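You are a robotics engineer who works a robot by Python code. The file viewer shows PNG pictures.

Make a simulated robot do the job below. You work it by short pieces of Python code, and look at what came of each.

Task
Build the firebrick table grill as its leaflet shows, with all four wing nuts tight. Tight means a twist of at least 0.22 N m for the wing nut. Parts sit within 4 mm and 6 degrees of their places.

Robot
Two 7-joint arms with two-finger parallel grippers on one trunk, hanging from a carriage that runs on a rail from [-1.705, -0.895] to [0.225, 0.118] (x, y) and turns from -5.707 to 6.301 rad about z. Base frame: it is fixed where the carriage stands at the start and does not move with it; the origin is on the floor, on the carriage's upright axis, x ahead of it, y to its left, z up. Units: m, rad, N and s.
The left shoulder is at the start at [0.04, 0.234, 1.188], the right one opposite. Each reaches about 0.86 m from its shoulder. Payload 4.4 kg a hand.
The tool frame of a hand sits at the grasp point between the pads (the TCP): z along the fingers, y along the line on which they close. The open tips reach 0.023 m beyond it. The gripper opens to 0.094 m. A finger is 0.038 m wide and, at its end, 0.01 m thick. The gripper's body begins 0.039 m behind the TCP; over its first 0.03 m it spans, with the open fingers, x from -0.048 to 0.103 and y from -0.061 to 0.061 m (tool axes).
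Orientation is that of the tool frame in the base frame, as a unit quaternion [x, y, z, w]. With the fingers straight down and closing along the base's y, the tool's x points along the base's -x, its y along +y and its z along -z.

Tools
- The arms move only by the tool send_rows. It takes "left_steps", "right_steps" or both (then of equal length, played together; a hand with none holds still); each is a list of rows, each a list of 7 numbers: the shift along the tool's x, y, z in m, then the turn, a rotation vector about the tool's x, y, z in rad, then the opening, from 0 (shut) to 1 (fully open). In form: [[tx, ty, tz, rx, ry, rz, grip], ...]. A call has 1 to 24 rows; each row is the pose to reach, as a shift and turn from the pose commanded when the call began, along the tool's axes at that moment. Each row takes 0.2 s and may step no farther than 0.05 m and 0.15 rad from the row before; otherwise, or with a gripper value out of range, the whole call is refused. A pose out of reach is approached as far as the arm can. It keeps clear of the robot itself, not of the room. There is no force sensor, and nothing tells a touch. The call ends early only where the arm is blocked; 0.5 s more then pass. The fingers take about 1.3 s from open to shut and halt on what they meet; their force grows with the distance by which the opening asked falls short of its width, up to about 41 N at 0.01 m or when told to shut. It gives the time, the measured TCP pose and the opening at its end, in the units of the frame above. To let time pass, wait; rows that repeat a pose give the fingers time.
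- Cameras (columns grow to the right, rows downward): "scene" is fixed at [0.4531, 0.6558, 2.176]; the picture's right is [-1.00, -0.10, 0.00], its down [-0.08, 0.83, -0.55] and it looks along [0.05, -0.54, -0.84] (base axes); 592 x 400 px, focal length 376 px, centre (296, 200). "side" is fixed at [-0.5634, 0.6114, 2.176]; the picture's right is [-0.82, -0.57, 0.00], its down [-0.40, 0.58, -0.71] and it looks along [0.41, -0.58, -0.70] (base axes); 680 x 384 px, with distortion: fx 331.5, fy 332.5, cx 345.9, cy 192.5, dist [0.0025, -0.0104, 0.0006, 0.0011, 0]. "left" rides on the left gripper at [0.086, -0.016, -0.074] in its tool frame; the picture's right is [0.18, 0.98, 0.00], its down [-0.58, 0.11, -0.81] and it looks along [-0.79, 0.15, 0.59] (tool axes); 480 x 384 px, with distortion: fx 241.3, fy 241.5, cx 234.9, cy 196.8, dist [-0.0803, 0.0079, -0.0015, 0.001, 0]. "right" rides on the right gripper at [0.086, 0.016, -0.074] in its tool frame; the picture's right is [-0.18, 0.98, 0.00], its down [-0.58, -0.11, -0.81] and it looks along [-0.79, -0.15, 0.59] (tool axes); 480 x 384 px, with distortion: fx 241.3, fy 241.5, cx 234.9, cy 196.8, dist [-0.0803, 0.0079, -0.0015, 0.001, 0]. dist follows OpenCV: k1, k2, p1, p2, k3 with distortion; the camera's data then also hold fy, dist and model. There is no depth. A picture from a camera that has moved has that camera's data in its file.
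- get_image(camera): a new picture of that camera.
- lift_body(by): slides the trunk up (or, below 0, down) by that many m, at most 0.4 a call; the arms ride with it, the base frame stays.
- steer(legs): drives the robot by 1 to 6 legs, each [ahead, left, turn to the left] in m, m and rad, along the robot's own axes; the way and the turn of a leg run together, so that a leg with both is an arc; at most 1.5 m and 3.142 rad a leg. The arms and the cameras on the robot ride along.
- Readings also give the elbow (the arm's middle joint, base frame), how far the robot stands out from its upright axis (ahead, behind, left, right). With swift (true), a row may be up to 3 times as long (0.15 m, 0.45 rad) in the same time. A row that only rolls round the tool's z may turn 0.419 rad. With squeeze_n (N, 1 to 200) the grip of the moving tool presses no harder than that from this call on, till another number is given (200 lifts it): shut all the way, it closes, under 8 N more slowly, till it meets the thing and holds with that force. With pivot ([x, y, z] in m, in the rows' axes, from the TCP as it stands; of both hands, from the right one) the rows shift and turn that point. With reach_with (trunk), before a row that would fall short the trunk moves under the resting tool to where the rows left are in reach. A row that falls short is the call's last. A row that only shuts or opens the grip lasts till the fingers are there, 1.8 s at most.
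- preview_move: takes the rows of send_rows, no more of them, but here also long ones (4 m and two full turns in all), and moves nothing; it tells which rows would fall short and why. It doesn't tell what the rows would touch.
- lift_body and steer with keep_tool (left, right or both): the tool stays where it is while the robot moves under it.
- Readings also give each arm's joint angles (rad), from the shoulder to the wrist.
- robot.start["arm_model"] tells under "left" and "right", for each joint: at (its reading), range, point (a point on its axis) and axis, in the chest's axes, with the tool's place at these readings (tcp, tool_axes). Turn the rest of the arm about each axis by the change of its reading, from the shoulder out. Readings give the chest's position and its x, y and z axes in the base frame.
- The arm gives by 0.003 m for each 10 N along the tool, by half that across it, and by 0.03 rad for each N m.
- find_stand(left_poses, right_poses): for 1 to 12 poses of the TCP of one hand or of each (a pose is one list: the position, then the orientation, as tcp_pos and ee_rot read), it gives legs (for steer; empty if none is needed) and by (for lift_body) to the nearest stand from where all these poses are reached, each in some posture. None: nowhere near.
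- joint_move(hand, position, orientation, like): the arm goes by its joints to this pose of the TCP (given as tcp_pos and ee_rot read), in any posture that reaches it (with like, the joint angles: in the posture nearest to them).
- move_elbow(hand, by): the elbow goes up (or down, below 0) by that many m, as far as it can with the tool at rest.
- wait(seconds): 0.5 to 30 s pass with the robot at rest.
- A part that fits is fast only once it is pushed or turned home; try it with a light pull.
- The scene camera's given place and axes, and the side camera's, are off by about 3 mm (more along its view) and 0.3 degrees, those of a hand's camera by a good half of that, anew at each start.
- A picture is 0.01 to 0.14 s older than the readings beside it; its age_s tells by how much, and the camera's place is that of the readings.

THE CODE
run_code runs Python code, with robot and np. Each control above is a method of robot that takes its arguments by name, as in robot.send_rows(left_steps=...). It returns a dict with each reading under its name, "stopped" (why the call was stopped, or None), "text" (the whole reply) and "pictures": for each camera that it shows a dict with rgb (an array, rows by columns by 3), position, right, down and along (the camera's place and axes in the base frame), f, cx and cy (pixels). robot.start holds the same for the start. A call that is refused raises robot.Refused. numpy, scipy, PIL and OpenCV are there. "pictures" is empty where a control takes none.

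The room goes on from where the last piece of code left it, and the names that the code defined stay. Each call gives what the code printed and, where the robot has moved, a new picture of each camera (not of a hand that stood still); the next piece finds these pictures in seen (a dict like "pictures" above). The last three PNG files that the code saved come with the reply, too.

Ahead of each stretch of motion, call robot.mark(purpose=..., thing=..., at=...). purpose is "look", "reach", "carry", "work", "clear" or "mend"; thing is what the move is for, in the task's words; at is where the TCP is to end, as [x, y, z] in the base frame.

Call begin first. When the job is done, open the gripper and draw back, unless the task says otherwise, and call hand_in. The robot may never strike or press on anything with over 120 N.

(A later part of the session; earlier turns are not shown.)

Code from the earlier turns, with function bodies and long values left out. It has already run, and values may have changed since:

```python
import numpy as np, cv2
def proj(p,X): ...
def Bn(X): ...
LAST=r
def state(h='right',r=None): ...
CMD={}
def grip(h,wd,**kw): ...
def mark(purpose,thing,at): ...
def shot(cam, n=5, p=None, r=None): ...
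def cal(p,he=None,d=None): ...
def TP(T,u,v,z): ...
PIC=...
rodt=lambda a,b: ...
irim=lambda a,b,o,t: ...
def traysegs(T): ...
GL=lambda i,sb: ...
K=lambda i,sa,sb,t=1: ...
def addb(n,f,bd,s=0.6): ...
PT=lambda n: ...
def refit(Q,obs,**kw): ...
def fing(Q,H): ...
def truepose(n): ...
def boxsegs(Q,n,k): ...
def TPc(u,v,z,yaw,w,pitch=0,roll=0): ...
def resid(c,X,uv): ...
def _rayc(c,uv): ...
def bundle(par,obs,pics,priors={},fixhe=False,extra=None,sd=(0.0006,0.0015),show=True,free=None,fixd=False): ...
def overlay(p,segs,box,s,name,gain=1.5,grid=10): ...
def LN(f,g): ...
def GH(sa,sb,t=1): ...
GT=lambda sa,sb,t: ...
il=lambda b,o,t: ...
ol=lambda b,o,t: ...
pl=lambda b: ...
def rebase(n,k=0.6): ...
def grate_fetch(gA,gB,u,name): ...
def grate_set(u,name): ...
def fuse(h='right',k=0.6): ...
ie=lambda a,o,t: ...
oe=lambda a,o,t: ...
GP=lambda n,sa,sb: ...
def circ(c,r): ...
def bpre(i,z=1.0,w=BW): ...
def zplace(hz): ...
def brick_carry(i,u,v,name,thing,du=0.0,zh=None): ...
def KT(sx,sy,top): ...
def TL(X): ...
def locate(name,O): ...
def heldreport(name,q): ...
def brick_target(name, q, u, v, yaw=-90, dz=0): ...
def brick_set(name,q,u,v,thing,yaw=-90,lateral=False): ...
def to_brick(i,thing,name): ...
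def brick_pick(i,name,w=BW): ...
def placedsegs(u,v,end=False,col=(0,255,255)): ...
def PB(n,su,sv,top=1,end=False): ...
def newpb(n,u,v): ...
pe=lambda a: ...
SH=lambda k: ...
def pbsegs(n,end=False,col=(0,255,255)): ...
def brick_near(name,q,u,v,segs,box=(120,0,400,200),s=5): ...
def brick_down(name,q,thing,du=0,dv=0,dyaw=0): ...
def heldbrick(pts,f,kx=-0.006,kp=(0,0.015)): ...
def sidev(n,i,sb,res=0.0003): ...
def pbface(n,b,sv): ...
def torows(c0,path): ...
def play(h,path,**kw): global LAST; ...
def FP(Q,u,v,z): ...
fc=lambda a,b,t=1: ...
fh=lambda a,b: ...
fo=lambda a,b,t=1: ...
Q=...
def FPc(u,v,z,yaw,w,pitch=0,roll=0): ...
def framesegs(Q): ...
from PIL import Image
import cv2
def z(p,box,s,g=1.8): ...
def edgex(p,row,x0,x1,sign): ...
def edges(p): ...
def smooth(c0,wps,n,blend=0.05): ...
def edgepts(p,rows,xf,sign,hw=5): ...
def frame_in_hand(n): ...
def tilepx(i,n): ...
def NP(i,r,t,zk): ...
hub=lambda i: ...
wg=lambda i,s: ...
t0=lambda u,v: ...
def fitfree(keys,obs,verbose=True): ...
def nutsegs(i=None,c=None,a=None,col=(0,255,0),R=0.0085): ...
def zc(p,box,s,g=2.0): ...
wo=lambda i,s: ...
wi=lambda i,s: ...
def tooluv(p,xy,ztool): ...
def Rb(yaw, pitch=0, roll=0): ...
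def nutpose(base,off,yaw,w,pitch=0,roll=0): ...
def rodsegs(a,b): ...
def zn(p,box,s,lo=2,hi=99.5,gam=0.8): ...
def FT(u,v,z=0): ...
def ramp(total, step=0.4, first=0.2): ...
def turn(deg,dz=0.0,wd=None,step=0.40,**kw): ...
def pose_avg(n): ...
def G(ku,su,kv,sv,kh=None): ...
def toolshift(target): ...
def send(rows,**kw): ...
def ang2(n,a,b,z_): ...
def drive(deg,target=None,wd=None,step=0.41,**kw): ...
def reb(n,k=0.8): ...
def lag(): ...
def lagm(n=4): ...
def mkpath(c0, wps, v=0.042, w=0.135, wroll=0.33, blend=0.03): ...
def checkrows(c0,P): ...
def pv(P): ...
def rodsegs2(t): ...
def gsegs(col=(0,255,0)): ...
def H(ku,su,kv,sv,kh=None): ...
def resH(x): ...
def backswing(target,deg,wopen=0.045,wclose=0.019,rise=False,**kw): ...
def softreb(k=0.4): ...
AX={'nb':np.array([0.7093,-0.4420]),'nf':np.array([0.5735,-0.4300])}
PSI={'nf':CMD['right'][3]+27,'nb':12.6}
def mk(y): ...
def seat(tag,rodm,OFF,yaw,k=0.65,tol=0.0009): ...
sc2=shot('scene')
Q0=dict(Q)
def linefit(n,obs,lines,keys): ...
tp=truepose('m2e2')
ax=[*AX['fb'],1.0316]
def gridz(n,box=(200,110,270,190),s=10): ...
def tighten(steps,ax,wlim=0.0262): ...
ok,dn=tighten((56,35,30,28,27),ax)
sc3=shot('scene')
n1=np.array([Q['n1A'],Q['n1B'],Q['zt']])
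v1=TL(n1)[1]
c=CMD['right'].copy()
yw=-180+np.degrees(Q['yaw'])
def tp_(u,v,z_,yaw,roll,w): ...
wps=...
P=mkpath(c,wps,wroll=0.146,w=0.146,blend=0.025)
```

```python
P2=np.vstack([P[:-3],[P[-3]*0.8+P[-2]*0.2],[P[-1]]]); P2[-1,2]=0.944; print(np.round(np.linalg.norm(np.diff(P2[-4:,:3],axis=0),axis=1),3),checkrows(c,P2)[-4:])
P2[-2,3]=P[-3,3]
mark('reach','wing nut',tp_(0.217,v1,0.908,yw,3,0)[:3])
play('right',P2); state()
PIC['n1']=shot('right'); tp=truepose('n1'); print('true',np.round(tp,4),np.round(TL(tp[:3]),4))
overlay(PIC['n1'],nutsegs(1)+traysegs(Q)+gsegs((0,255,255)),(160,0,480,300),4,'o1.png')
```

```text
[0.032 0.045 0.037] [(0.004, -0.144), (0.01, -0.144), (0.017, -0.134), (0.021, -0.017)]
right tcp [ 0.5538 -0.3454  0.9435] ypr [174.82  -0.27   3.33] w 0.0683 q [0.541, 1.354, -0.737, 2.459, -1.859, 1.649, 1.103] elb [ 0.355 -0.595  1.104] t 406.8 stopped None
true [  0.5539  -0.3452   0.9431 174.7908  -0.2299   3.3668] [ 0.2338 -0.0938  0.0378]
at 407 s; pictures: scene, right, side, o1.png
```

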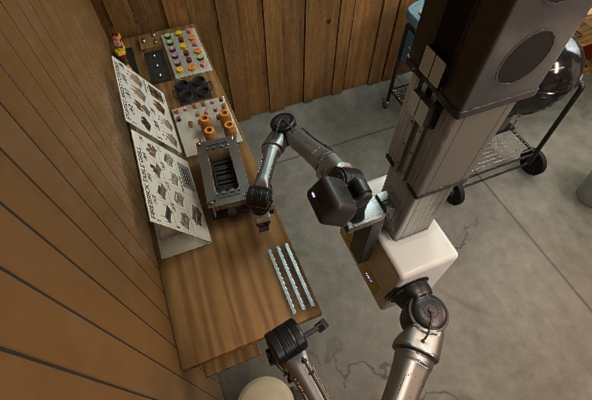

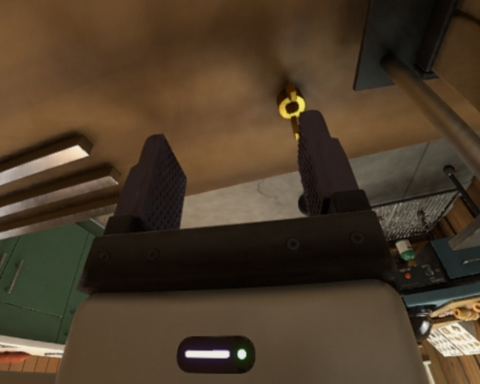

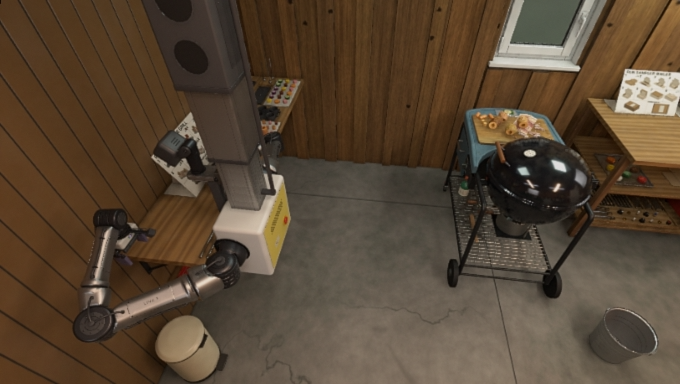

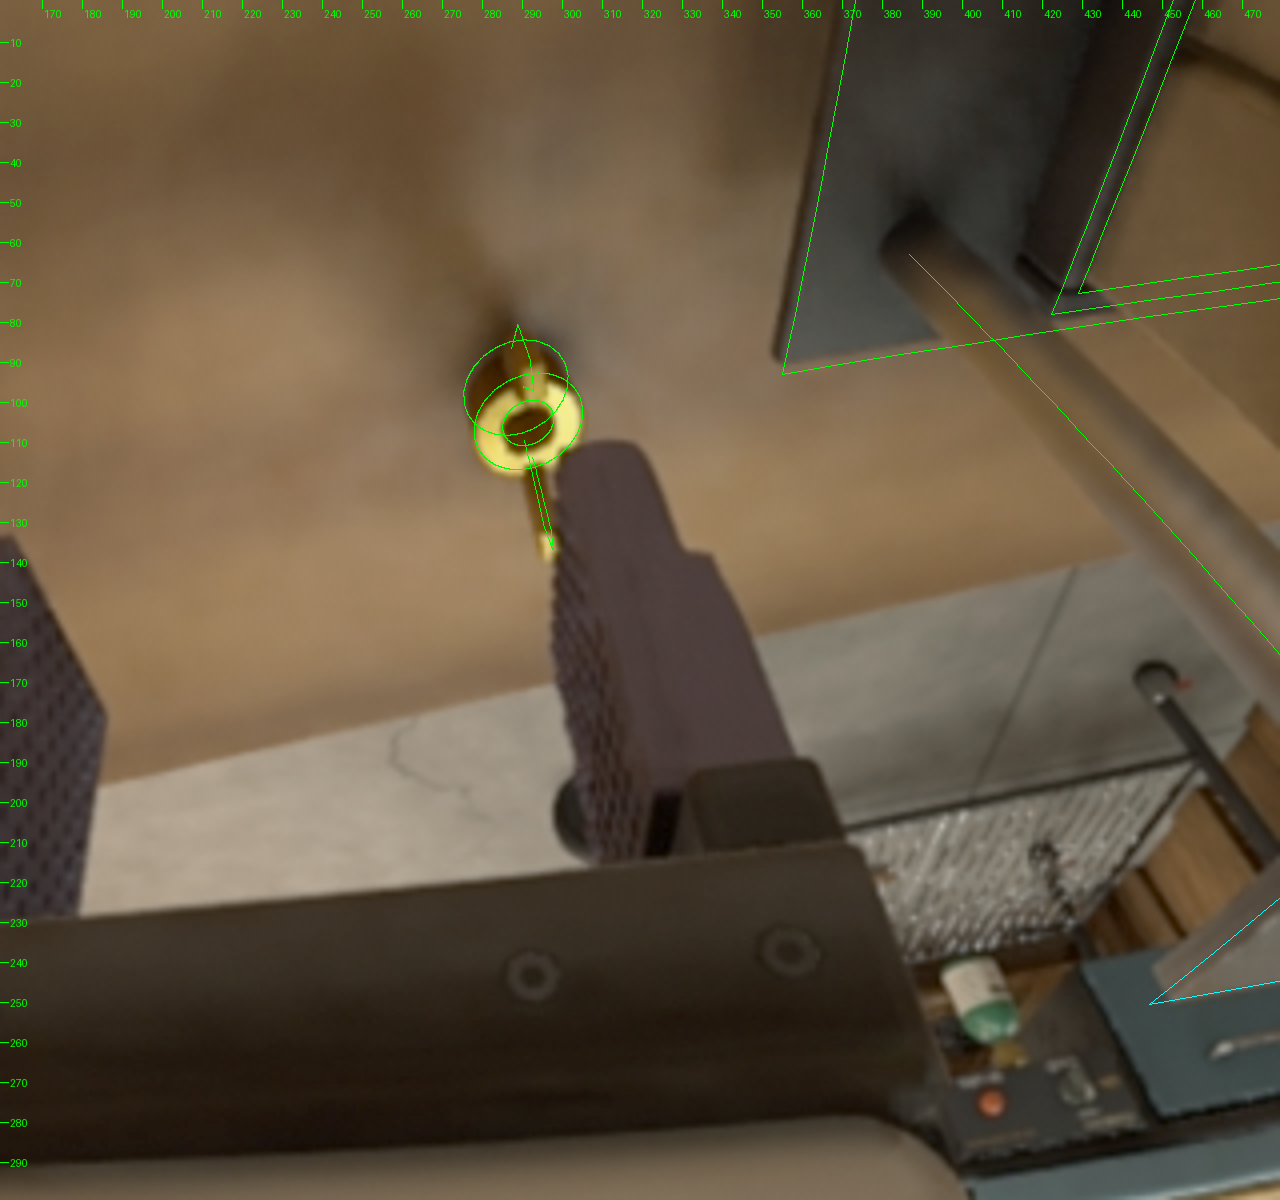

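```python
reb('n1',0.6)
vv=v1-0.0003
Pn=np.array([tp_(0.226,vv,0.940,yw,3,0.068),tp_(0.2185,vv,0.933,yw,3,0.068),tp_(0.2172,vv,0.922,yw,3,0.068),tp_(0.2172,vv,0.912,yw,3,0.068),tp_(0.2172,vv,0.9083,yw,3,0.068)])
play('right',Pn); state()
PIC['n1a']=shot('right'); tp=truepose('n1a'); print('true',np.round(tp,4),np.round(TL(tp[:3]),4))
Image.fromarray(zn(PIC['n1a'],(140,60,420,240),5)).save('o1.png')
```

```text
right tcp [ 0.5525 -0.363   0.9085] ypr [174.68  -0.19   3.19] w 0.0683 q [0.45, 1.403, -0.778, 2.409, -1.943, 1.52, 1.047] elb [ 0.34  -0.598  1.112] t 408.2 stopped None
true [  0.5525  -0.3633   0.9081 174.6466  -0.0972   3.1964] [ 0.2156 -0.0934  0.0028]
at 408 s; pictures: scene, right, side, o1.png
```

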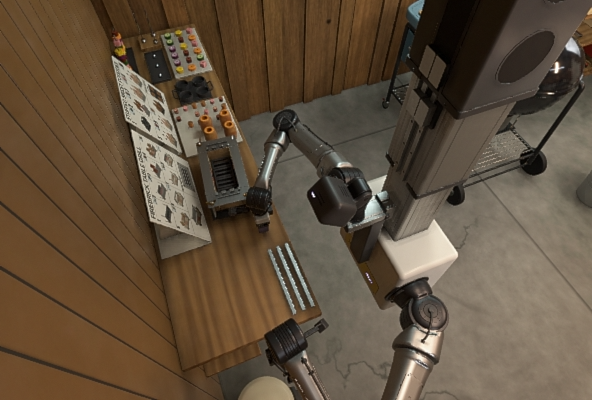

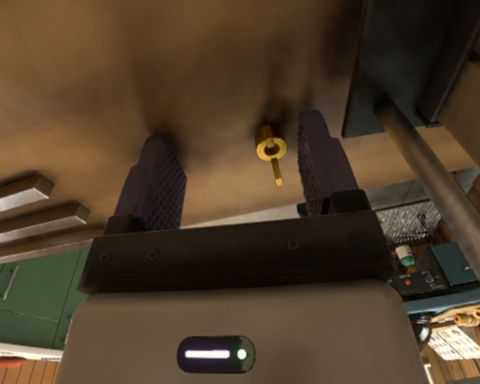

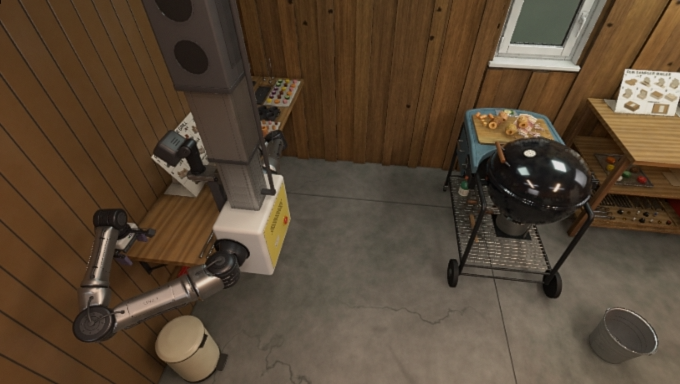

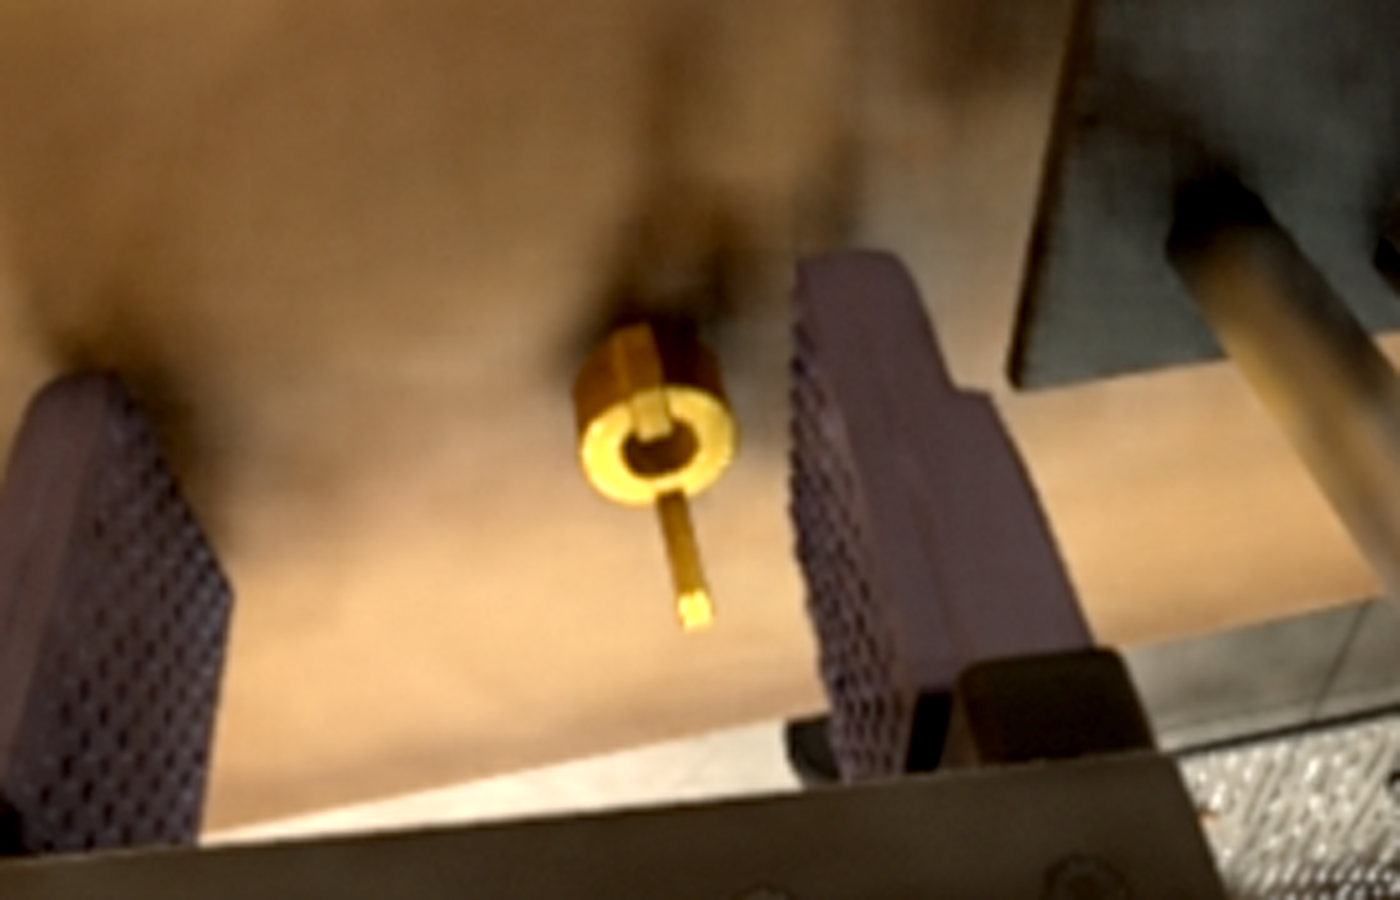

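```python
grip('right',0.0,squeeze_n=22)
PIC['n1g']=shot('right'); tp=truepose('n1g'); print('true',np.round(tp,4))
Image.fromarray(np.hstack([zn(PIC[n],(205,110,265,200),10) for n in ('n3g','n2g','n1g')])).save('o1.png')
```

```text
right tcp [ 0.5527 -0.3627  0.9086] ypr [174.68  -0.19   3.19] w 0.0151 q [0.45, 1.401, -0.777, 2.409, -1.943, 1.524, 1.047] elb [ 0.339 -0.599  1.111] t 410.9 stopped None
true [  0.5528  -0.3631   0.9082 174.6498  -0.0998   3.2231]
at 411 s; pictures: scene, right, side, o1.png
```

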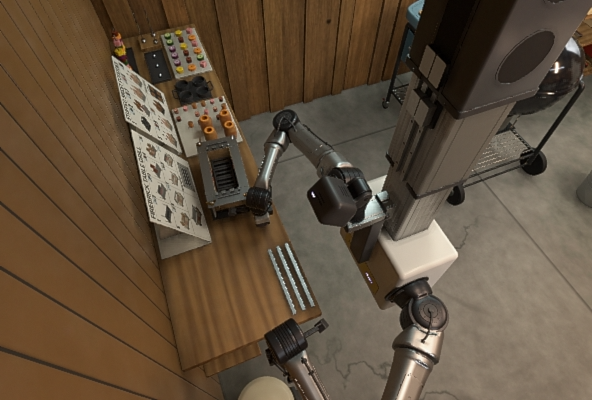

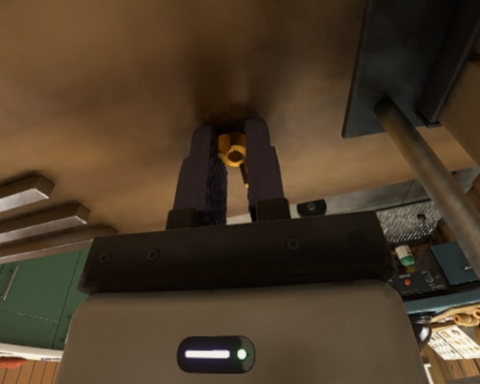

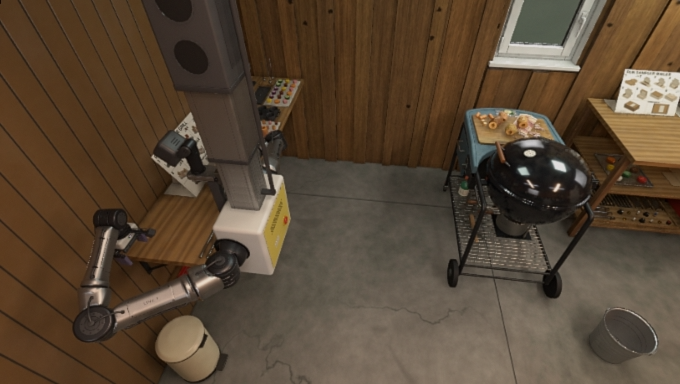

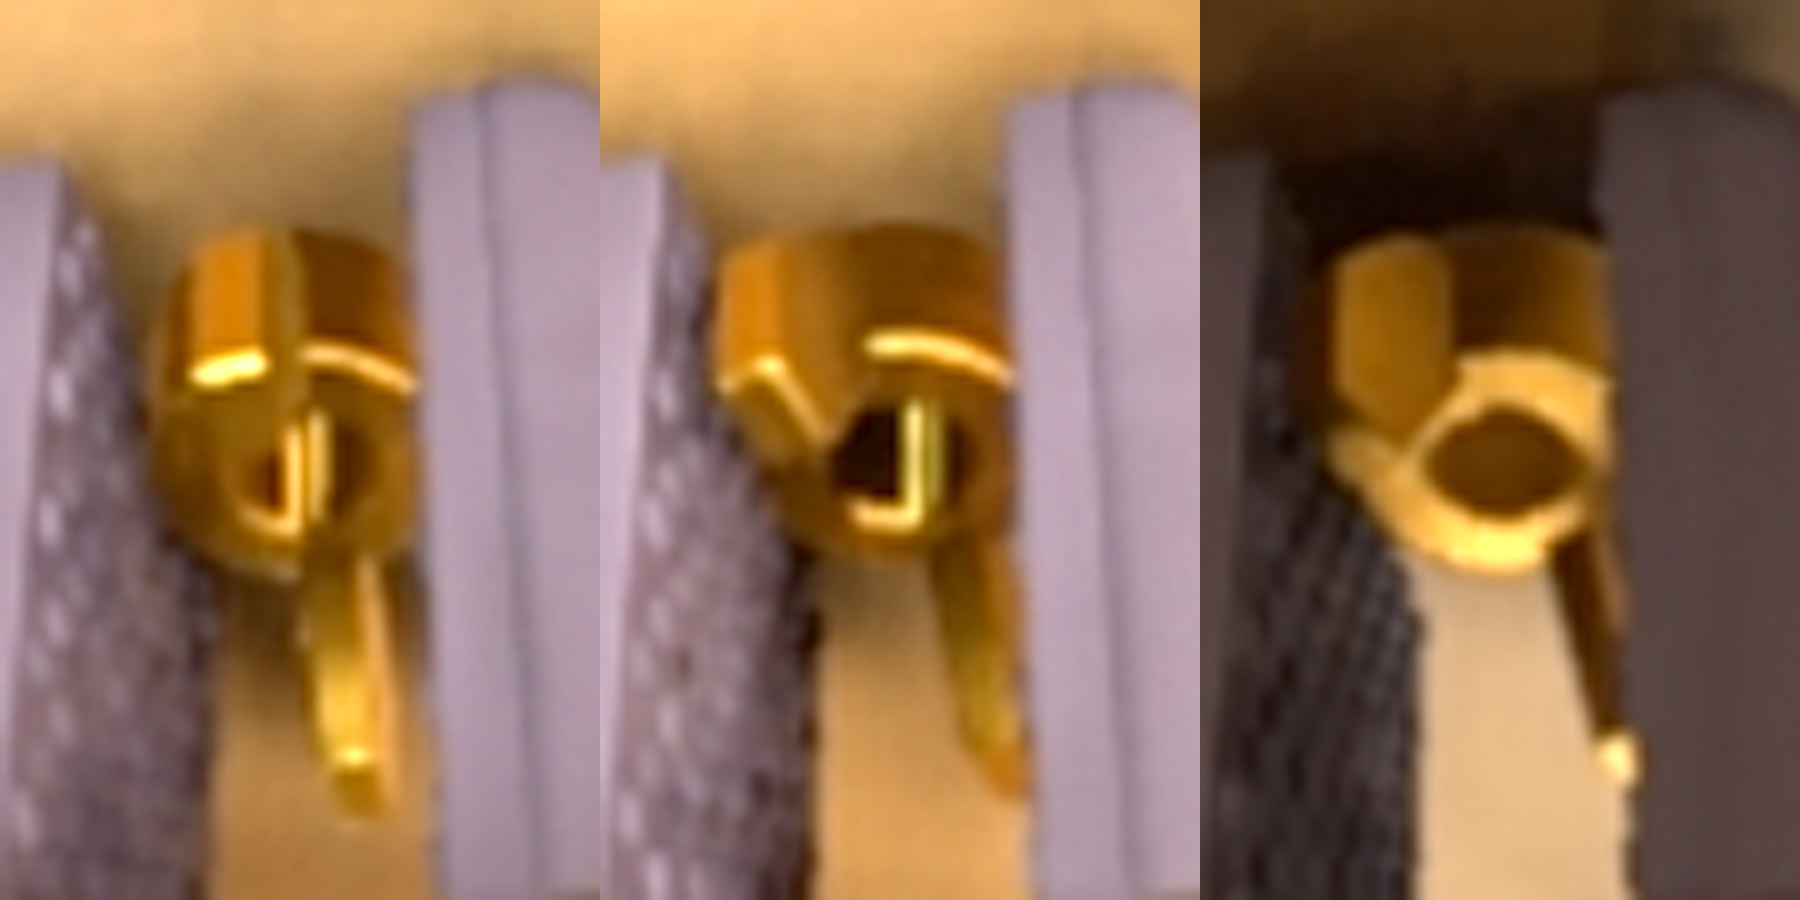

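```python
OFF=np.array([-0.0007,0.0002,0.029])
rod=rodt(-1,-1)(Q0)+[0.0004-0.0035,0.0003+0.0005,0]; print(rod)
reb('n1g',0.5); c=CMD['right'].copy()
hov=nutpose(rod+[0,0,0.006],OFF,-35,0)
wps=[tp_(0.226,vv,0.96,yw,3,0),tp_(0.228,vv,1.04,yw+6,1,0),tp_(0.19,vv,1.078,yw+22,0,0),tp_(0.0,-0.085,1.08,-100,0,0),[hov[0],hov[1]+0.015,1.066,-40,0,0,0],hov]
P=mkpath(c,wps,wroll=0.146,w=0.146,blend=0.025); print(len(P),pv(P[-24:]) if len(P)<=24 else pv(P[1::2]))
print(np.round(P[:7],3))
```

```text
[ 0.5455 -0.7305  1.0106]
22 every row is in reach
[[   0.552   -0.359    0.929 -185.444    0.       3.       0.   ]
 [   0.553   -0.353    0.969 -184.563    0.       2.706    0.   ]
 [   0.553   -0.352    1.01  -181.667    0.       1.741    0.   ]
 [   0.552   -0.361    1.048 -175.504    0.       0.789    0.   ]
 [   0.55    -0.38     1.068 -167.325    0.       0.273    0.   ]
 [   0.549   -0.402    1.077 -159.135    0.       0.029    0.   ]
 [   0.547   -0.426    1.078 -150.94     0.       0.       0.   ]]
at 411 s; pictures: scene, side
```

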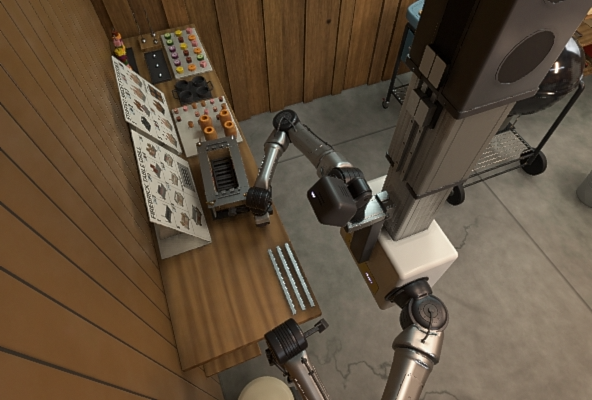

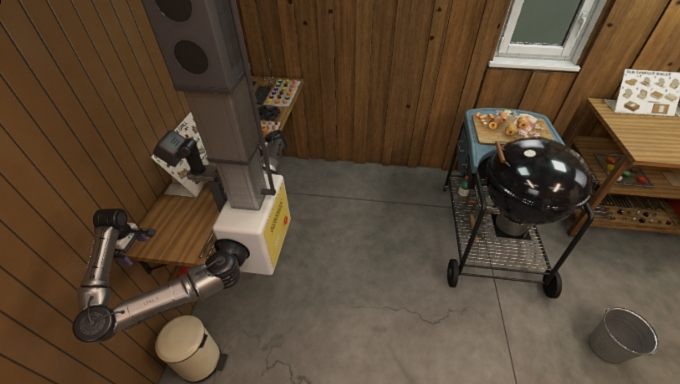

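```python
mark('carry','wing nut',[rod[0],rod[1],1.03])
play('right',P); state()
PIC['m4']=shot('right'); print('true',np.round(truepose('m4'),4),np.round(hov,4))
overlay(PIC['m4'],rodsegs2(rod),(205,90,265,170),12,'o2.png',grid=10)
overlay(PIC['m4'],gsegs()+traysegs(Q),(160,0,480,230),4,'o1.png',gain=1.8)
```

```text
right tcp [ 0.5435 -0.7316  1.0468] ypr [-35.15   0.23   0.01] w 0.0152 q [0.806, 1.834, -0.963, 1.48, -1.375, 1.445, -2.84] elb [ 0.245 -0.605  1.242] t 415.8 stopped None
true [  0.5435  -0.731    1.0465 -35.1094   0.2692   0.0603] [  0.5448  -0.7302   1.0456 -35.       0.       0.       0.    ]
at 416 s; pictures: scene, right, side, o2.png, o1.png
```

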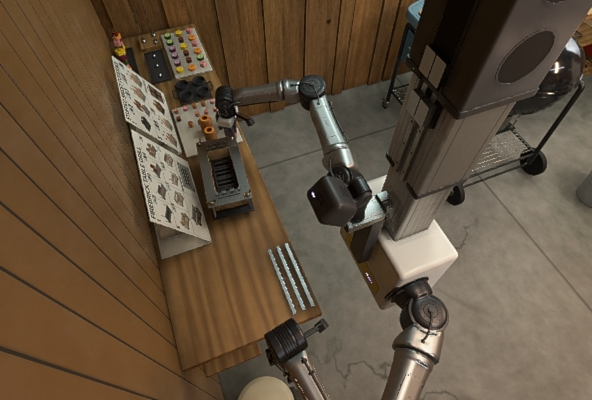

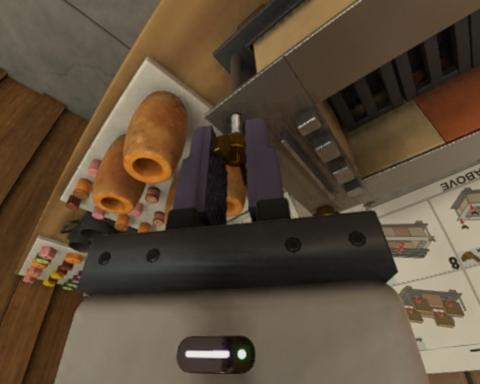

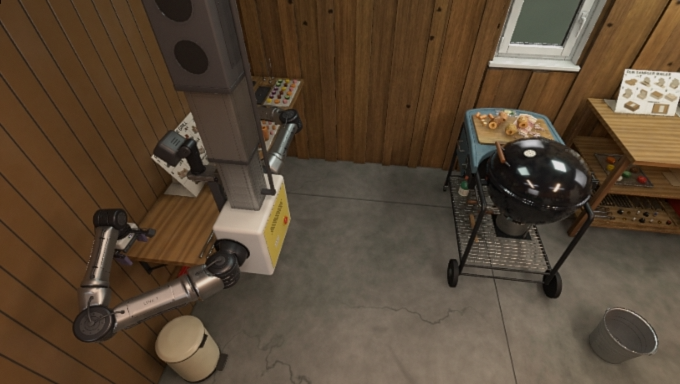

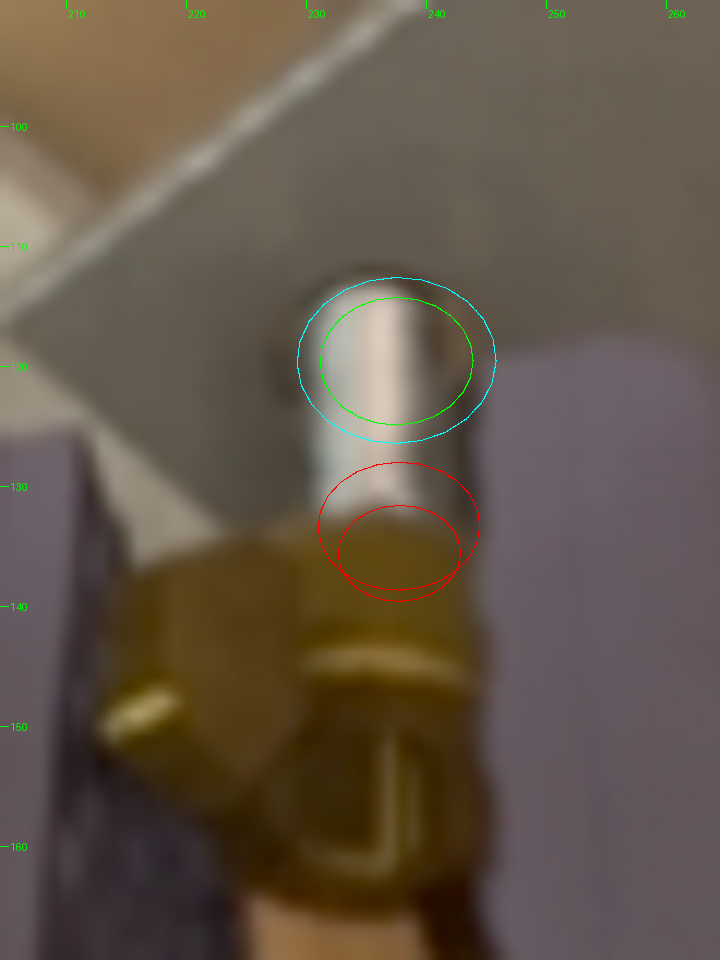

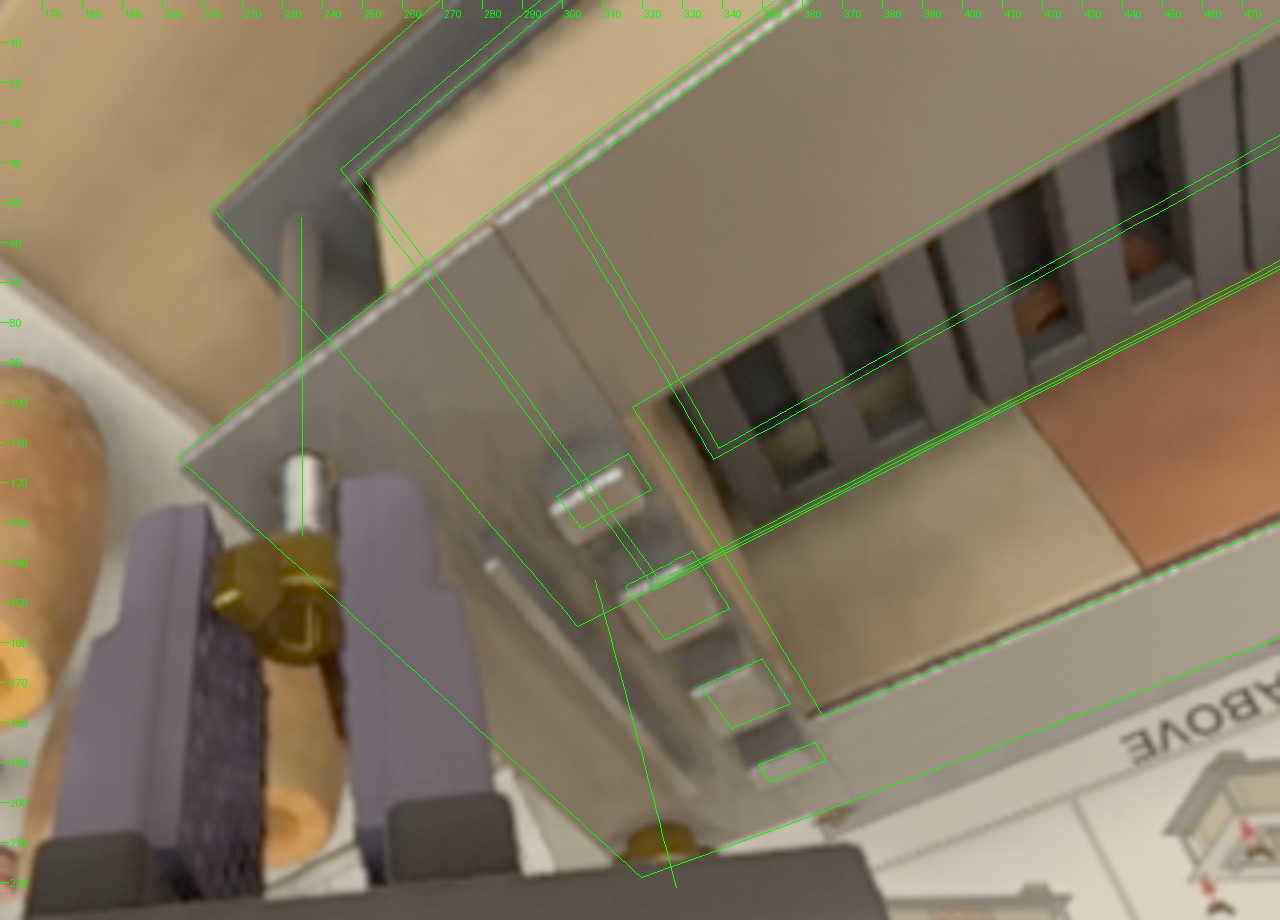

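```python
rodm=rod+Rb(-35)@np.array([0.0003,-0.00045,0])
ok=seat('m4',rodm,OFF,-33); print(ok)
Image.fromarray(np.hstack([zn(PIC[n],(205,100,265,200),8) for n in ('m4','m4a','m4b','m4c') if n in PIC])).save('o1.png')
```

```text
right tcp [ 0.5436 -0.7297  1.0406] ypr [-32.97   0.34   0.13] w 0.0152 q [0.805, 1.833, -0.976, 1.485, -1.375, 1.429, -2.873] elb [ 0.246 -0.605  1.241] t 416.4 stopped None
err [-0.52  1.24 -0.32]
right tcp [ 0.545  -0.731   1.0373] ypr [-32.97   0.34   0.13] w 0.0152 q [0.801, 1.829, -0.981, 1.478, -1.377, 1.422, -2.875] elb [ 0.247 -0.603  1.239] t 417.3 stopped None
err [ 0.48 -0.12 -0.  ]
right tcp [ 0.5442 -0.7302  1.0305] ypr [-32.97   0.34   0.13] w 0.0151 q [0.796, 1.826, -0.997, 1.478, -1.375, 1.403, -2.876] elb [ 0.245 -0.603  1.238] t 418.2 stopped None
err [-0.17 -0.24  0.78]
True
at 418 s; pictures: scene, right, side, o1.png
```

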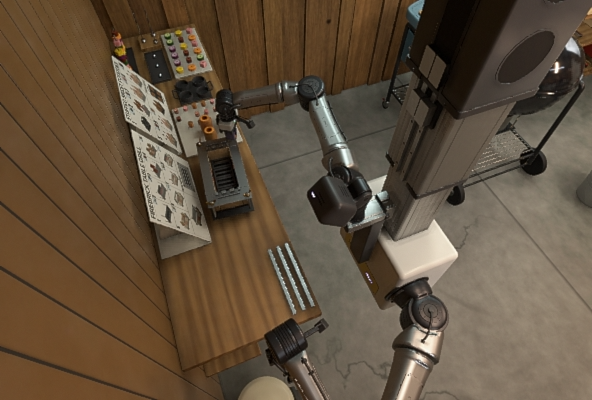

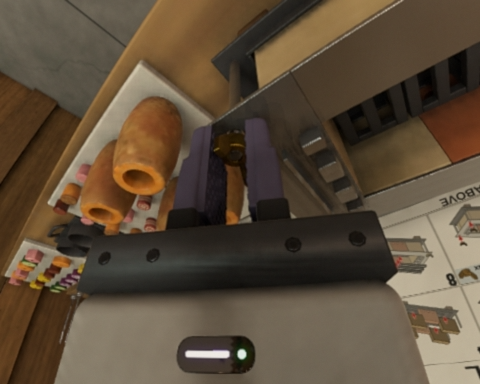

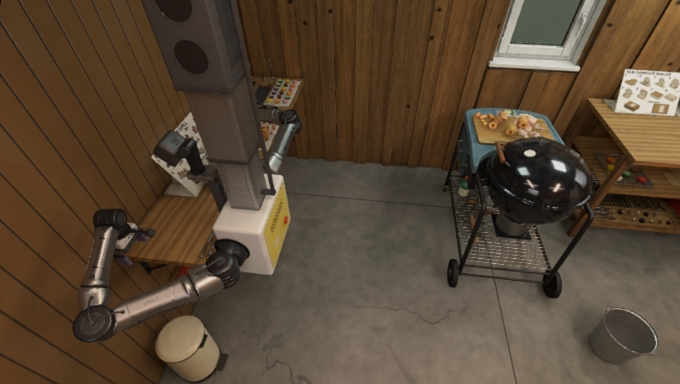

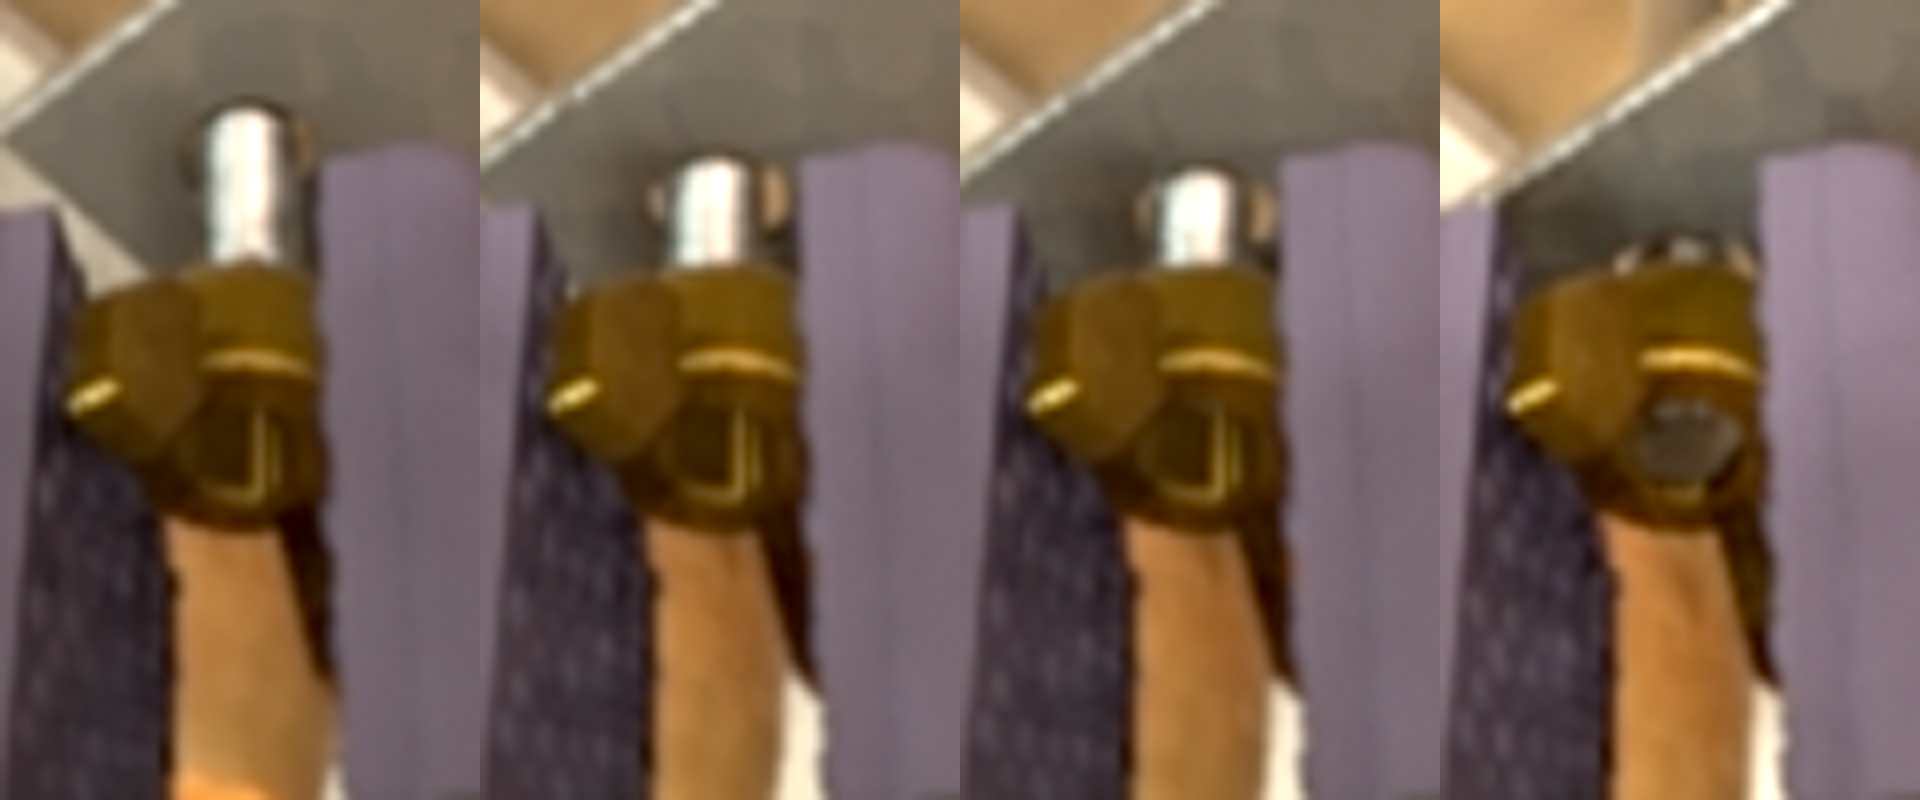

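```python
mark('work','wing nut',[rodm[0],rodm[1],1.031])
reb('m4c',0.4); c=CMD['right']
drive(331,[rodm[0],rodm[1],c[2]-0.0012],step=0.31,squeeze_n=10)
PIC['m4d']=shot('right'); tp=truepose('m4d'); print('true',np.round(tp,4),np.round(c,4))
Image.fromarray(np.hstack([gridz(n) for n in ('m4c','m4d')])).save('o1.png')
```

```text
right tcp [ 0.5452 -0.7313  1.0282] ypr [-4.26  0.07 -0.25] w 0.0154 q [0.536, 1.871, -0.864, 1.478, -1.279, 1.3, 2.885] elb [ 0.256 -0.6    1.268] t 422.8 stopped None
true [ 0.5448 -0.7312  1.0289 -4.2362  0.0761 -0.2305] [   0.5449   -0.7307    1.0284 -364.        0.        0.        0.    ]
at 423 s; pictures: scene, right, side, o1.png
```

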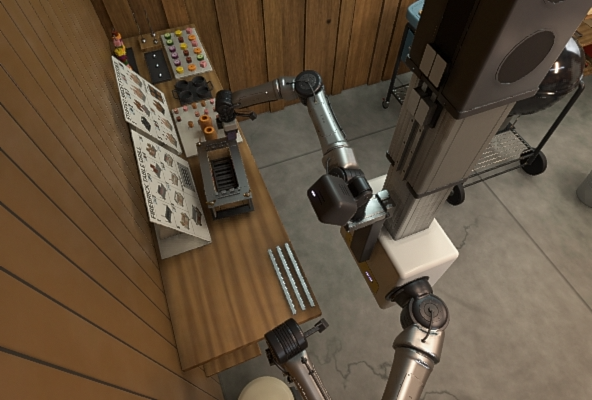

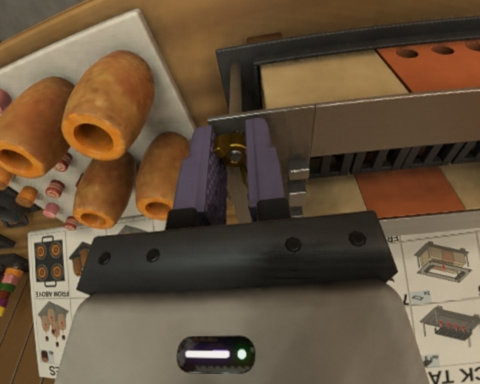

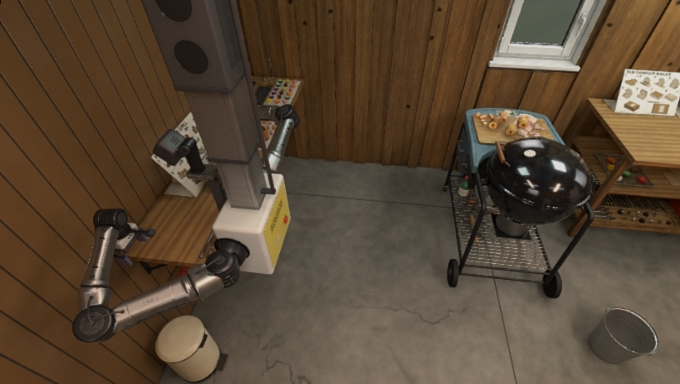

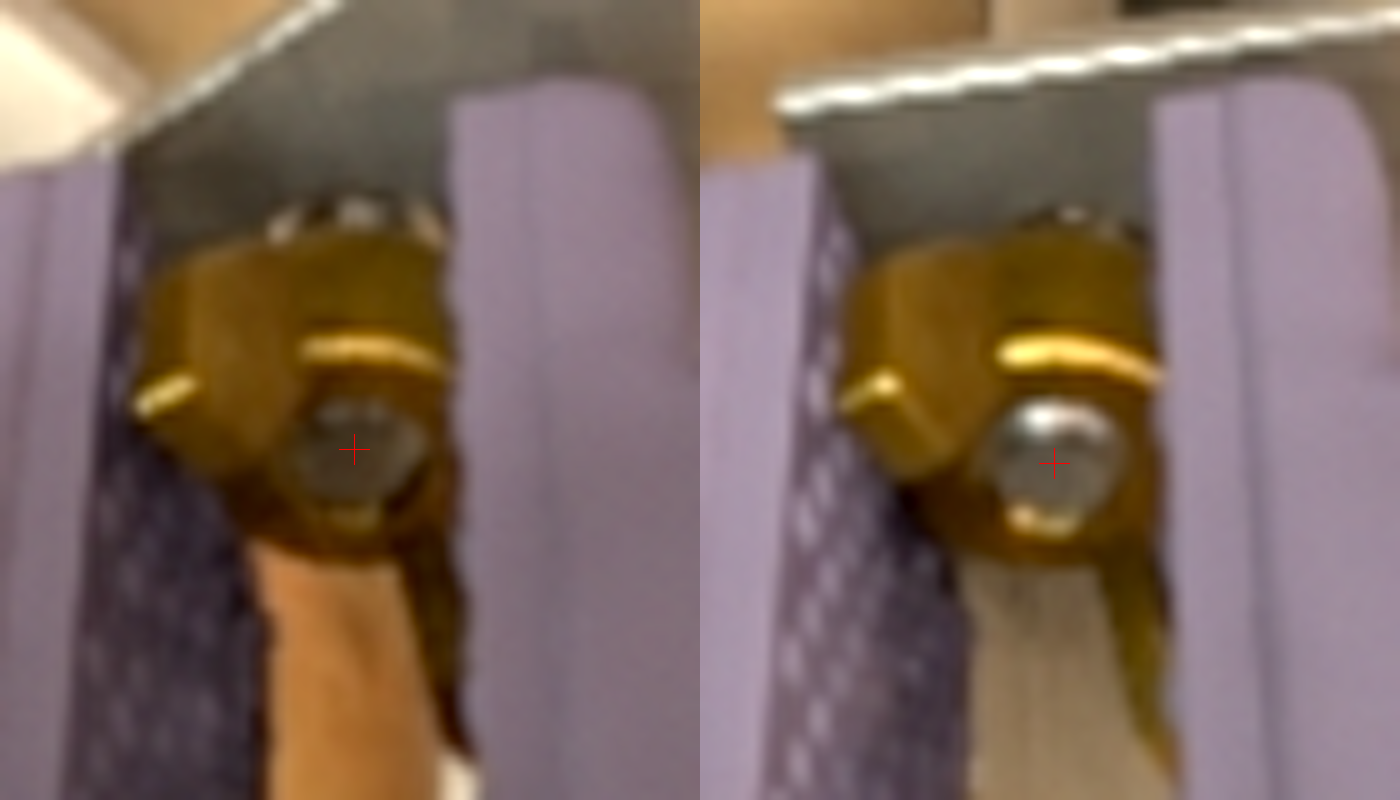

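```python
AX['ff']=np.array([0.5450,-0.7312])
reb('m4d',0.6)
pics=[]
for i,z_ in enumerate((1.0342,1.033)):
    ax=[*AX['ff'],z_]
    backswing(ax,331,rise=(i==0),squeeze_n=10); softreb()
    if LAST['stopped']: break
    drive(331,ax); softreb()
    PIC['m4e%d'%i]=shot('right'); pics.append('m4e%d'%i); print('lag',round(lag(),2),np.round(truepose(pics[-1]),4))
    if LAST['stopped'] or LAST['right_width']>0.023: break
Image.fromarray(np.hstack([gridz(n) for n in pics])).save('o1.png')
```

```text
right tcp [ 0.5456 -0.7312  1.0333] ypr [-32.97  -0.1   -0.35] w 0.0202 q [0.82, 1.813, -1.002, 1.475, -1.393, 1.426, -2.871] elb [ 0.247 -0.608  1.239] t 429.3 stopped None
right tcp [ 0.5463 -0.733   1.0341] ypr [-3.93  0.14  0.09] w 0.022 q [0.546, 1.873, -0.85, 1.471, -1.278, 1.323, 2.876] elb [ 0.253 -0.6    1.266] t 433.1 stopped None
lag 0.07 [ 0.5465 -0.7323  1.0341 -3.8969  0.1805 -0.0256]
right tcp [ 0.5447 -0.7311  1.0329] ypr [-32.85   0.24  -0.22] w 0.0193 q [0.82, 1.82, -0.997, 1.48, -1.391, 1.426, -2.871] elb [ 0.249 -0.603  1.233] t 440.0 stopped None
right tcp [ 0.5466 -0.731   1.0328] ypr [-4.26  0.15 -0.38] w 0.0219 q [0.553, 1.874, -0.859, 1.482, -1.285, 1.316, 2.887] elb [ 0.254 -0.6    1.267] t 444.2 stopped None
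lag -0.26 [ 0.5462 -0.7302  1.0331 -4.1943  0.1622 -0.3015]
at 444 s; pictures: scene, right, side, o1.png
```

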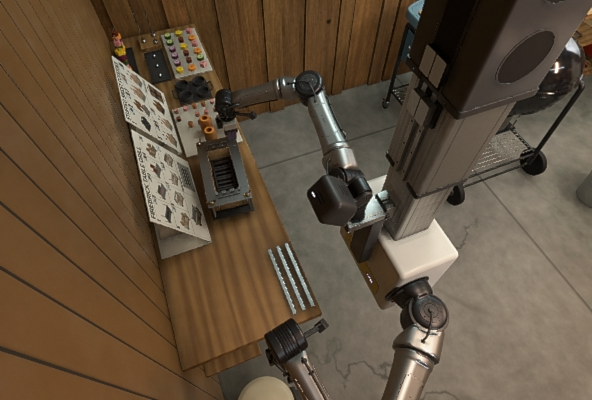

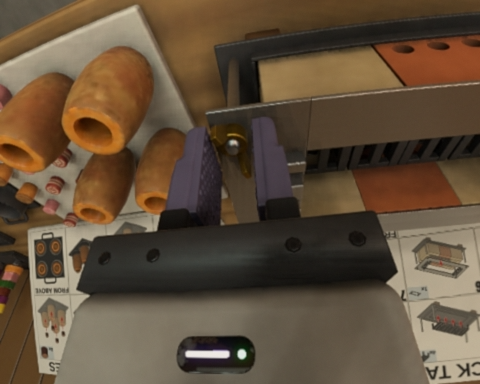

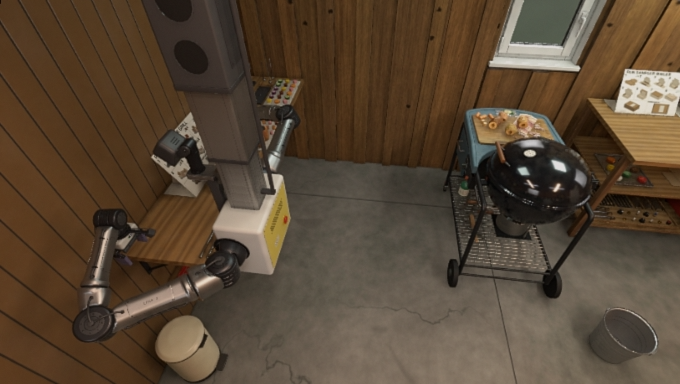

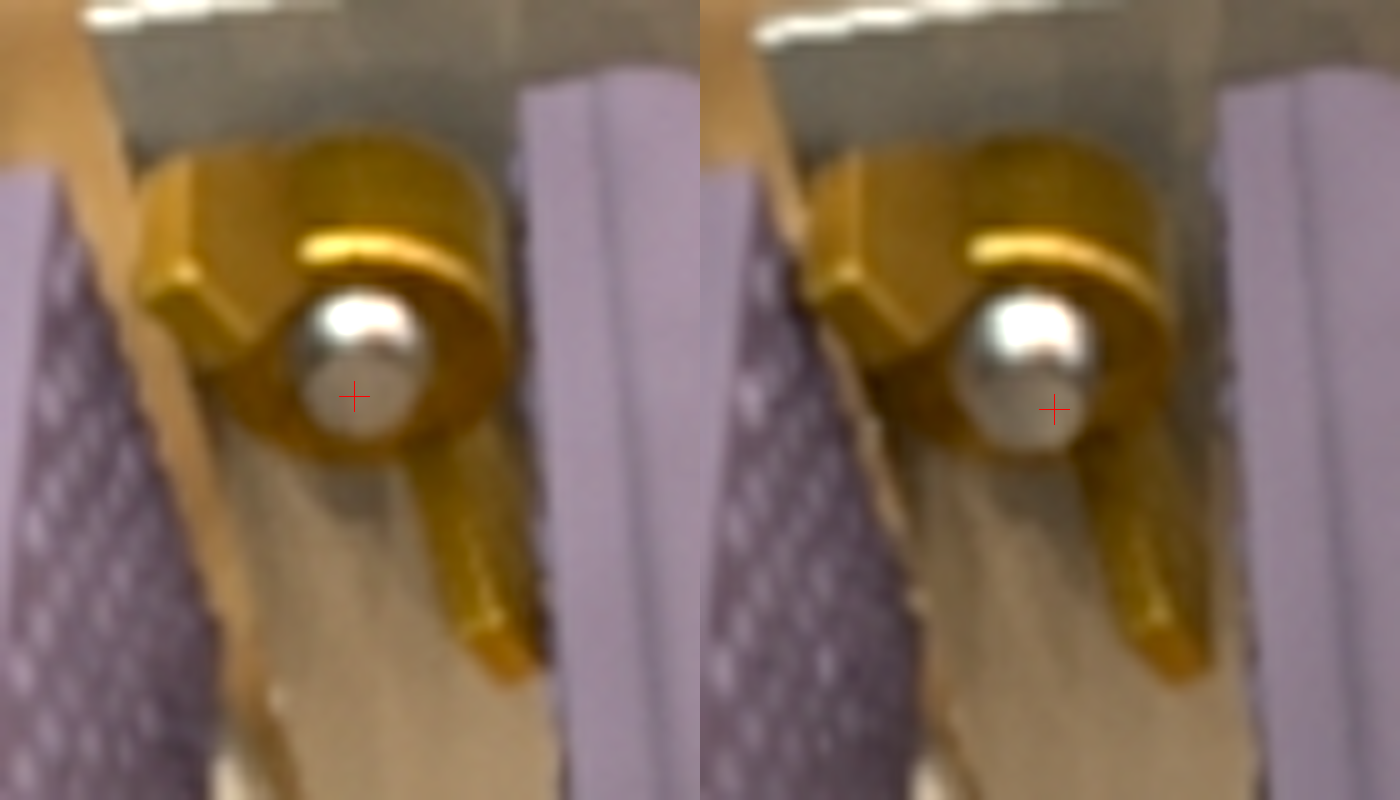

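```python
AX['ff']=np.array([0.5459,-0.7318]); ax=[*AX['ff'],1.0318]
reb('m4e1',0.7)
backswing(ax,331,squeeze_n=10); softreb()
drive(250,ax,squeeze_n=15); softreb(); print('lag',round(lag(),2))
ok,dn=(True,0) if LAST['right_width']>0.0262 else tighten((41,40),ax); print(ok,dn)
PIC['m4f']=shot('right'); print(np.round(truepose('m4f'),4),CMD['right'][3])
Image.fromarray(np.hstack([gridz(n) for n in ('m4e1','m4f')])).save('o1.png')
```

```text
right tcp [ 0.5461 -0.7328  1.0314] ypr [-32.85   0.23   0.01] w 0.0192 q [0.853, 1.813, -1.033, 1.477, -1.396, 1.421, -2.876] elb [ 0.245 -0.606  1.236] t 451.0 stopped None
right tcp [ 0.5461 -0.733   1.0315] ypr [76.85 -0.09 -0.07] w 0.0193 q [0.634, 1.854, -0.901, 1.475, -1.318, 1.351, 1.477] elb [ 0.255 -0.6    1.256] t 453.9 stopped None
lag -0.15
right tcp [ 0.5461 -0.7327  1.0317] ypr [35.9  -0.22 -0.13] w 0.0193 q [0.613, 1.859, -0.894, 1.478, -1.311, 1.339, 2.192] elb [ 0.255 -0.599  1.258] t 455.1 stopped None
   turned 41 lag -0.1 w 0.0193
right tcp [ 0.5446 -0.7303  1.0314] ypr [-4.04  0.15 -0.38] w 0.0193 q [0.543, 1.88, -0.862, 1.485, -1.279, 1.304, 2.882] elb [ 0.254 -0.6    1.272] t 456.3 stopped None
   turned 81 lag -0.04 w 0.0193
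False 81
[ 0.5444 -0.7302  1.0319 -3.9552  0.1817 -0.2829] -364.0
at 456 s; pictures: scene, side, o1.png
```

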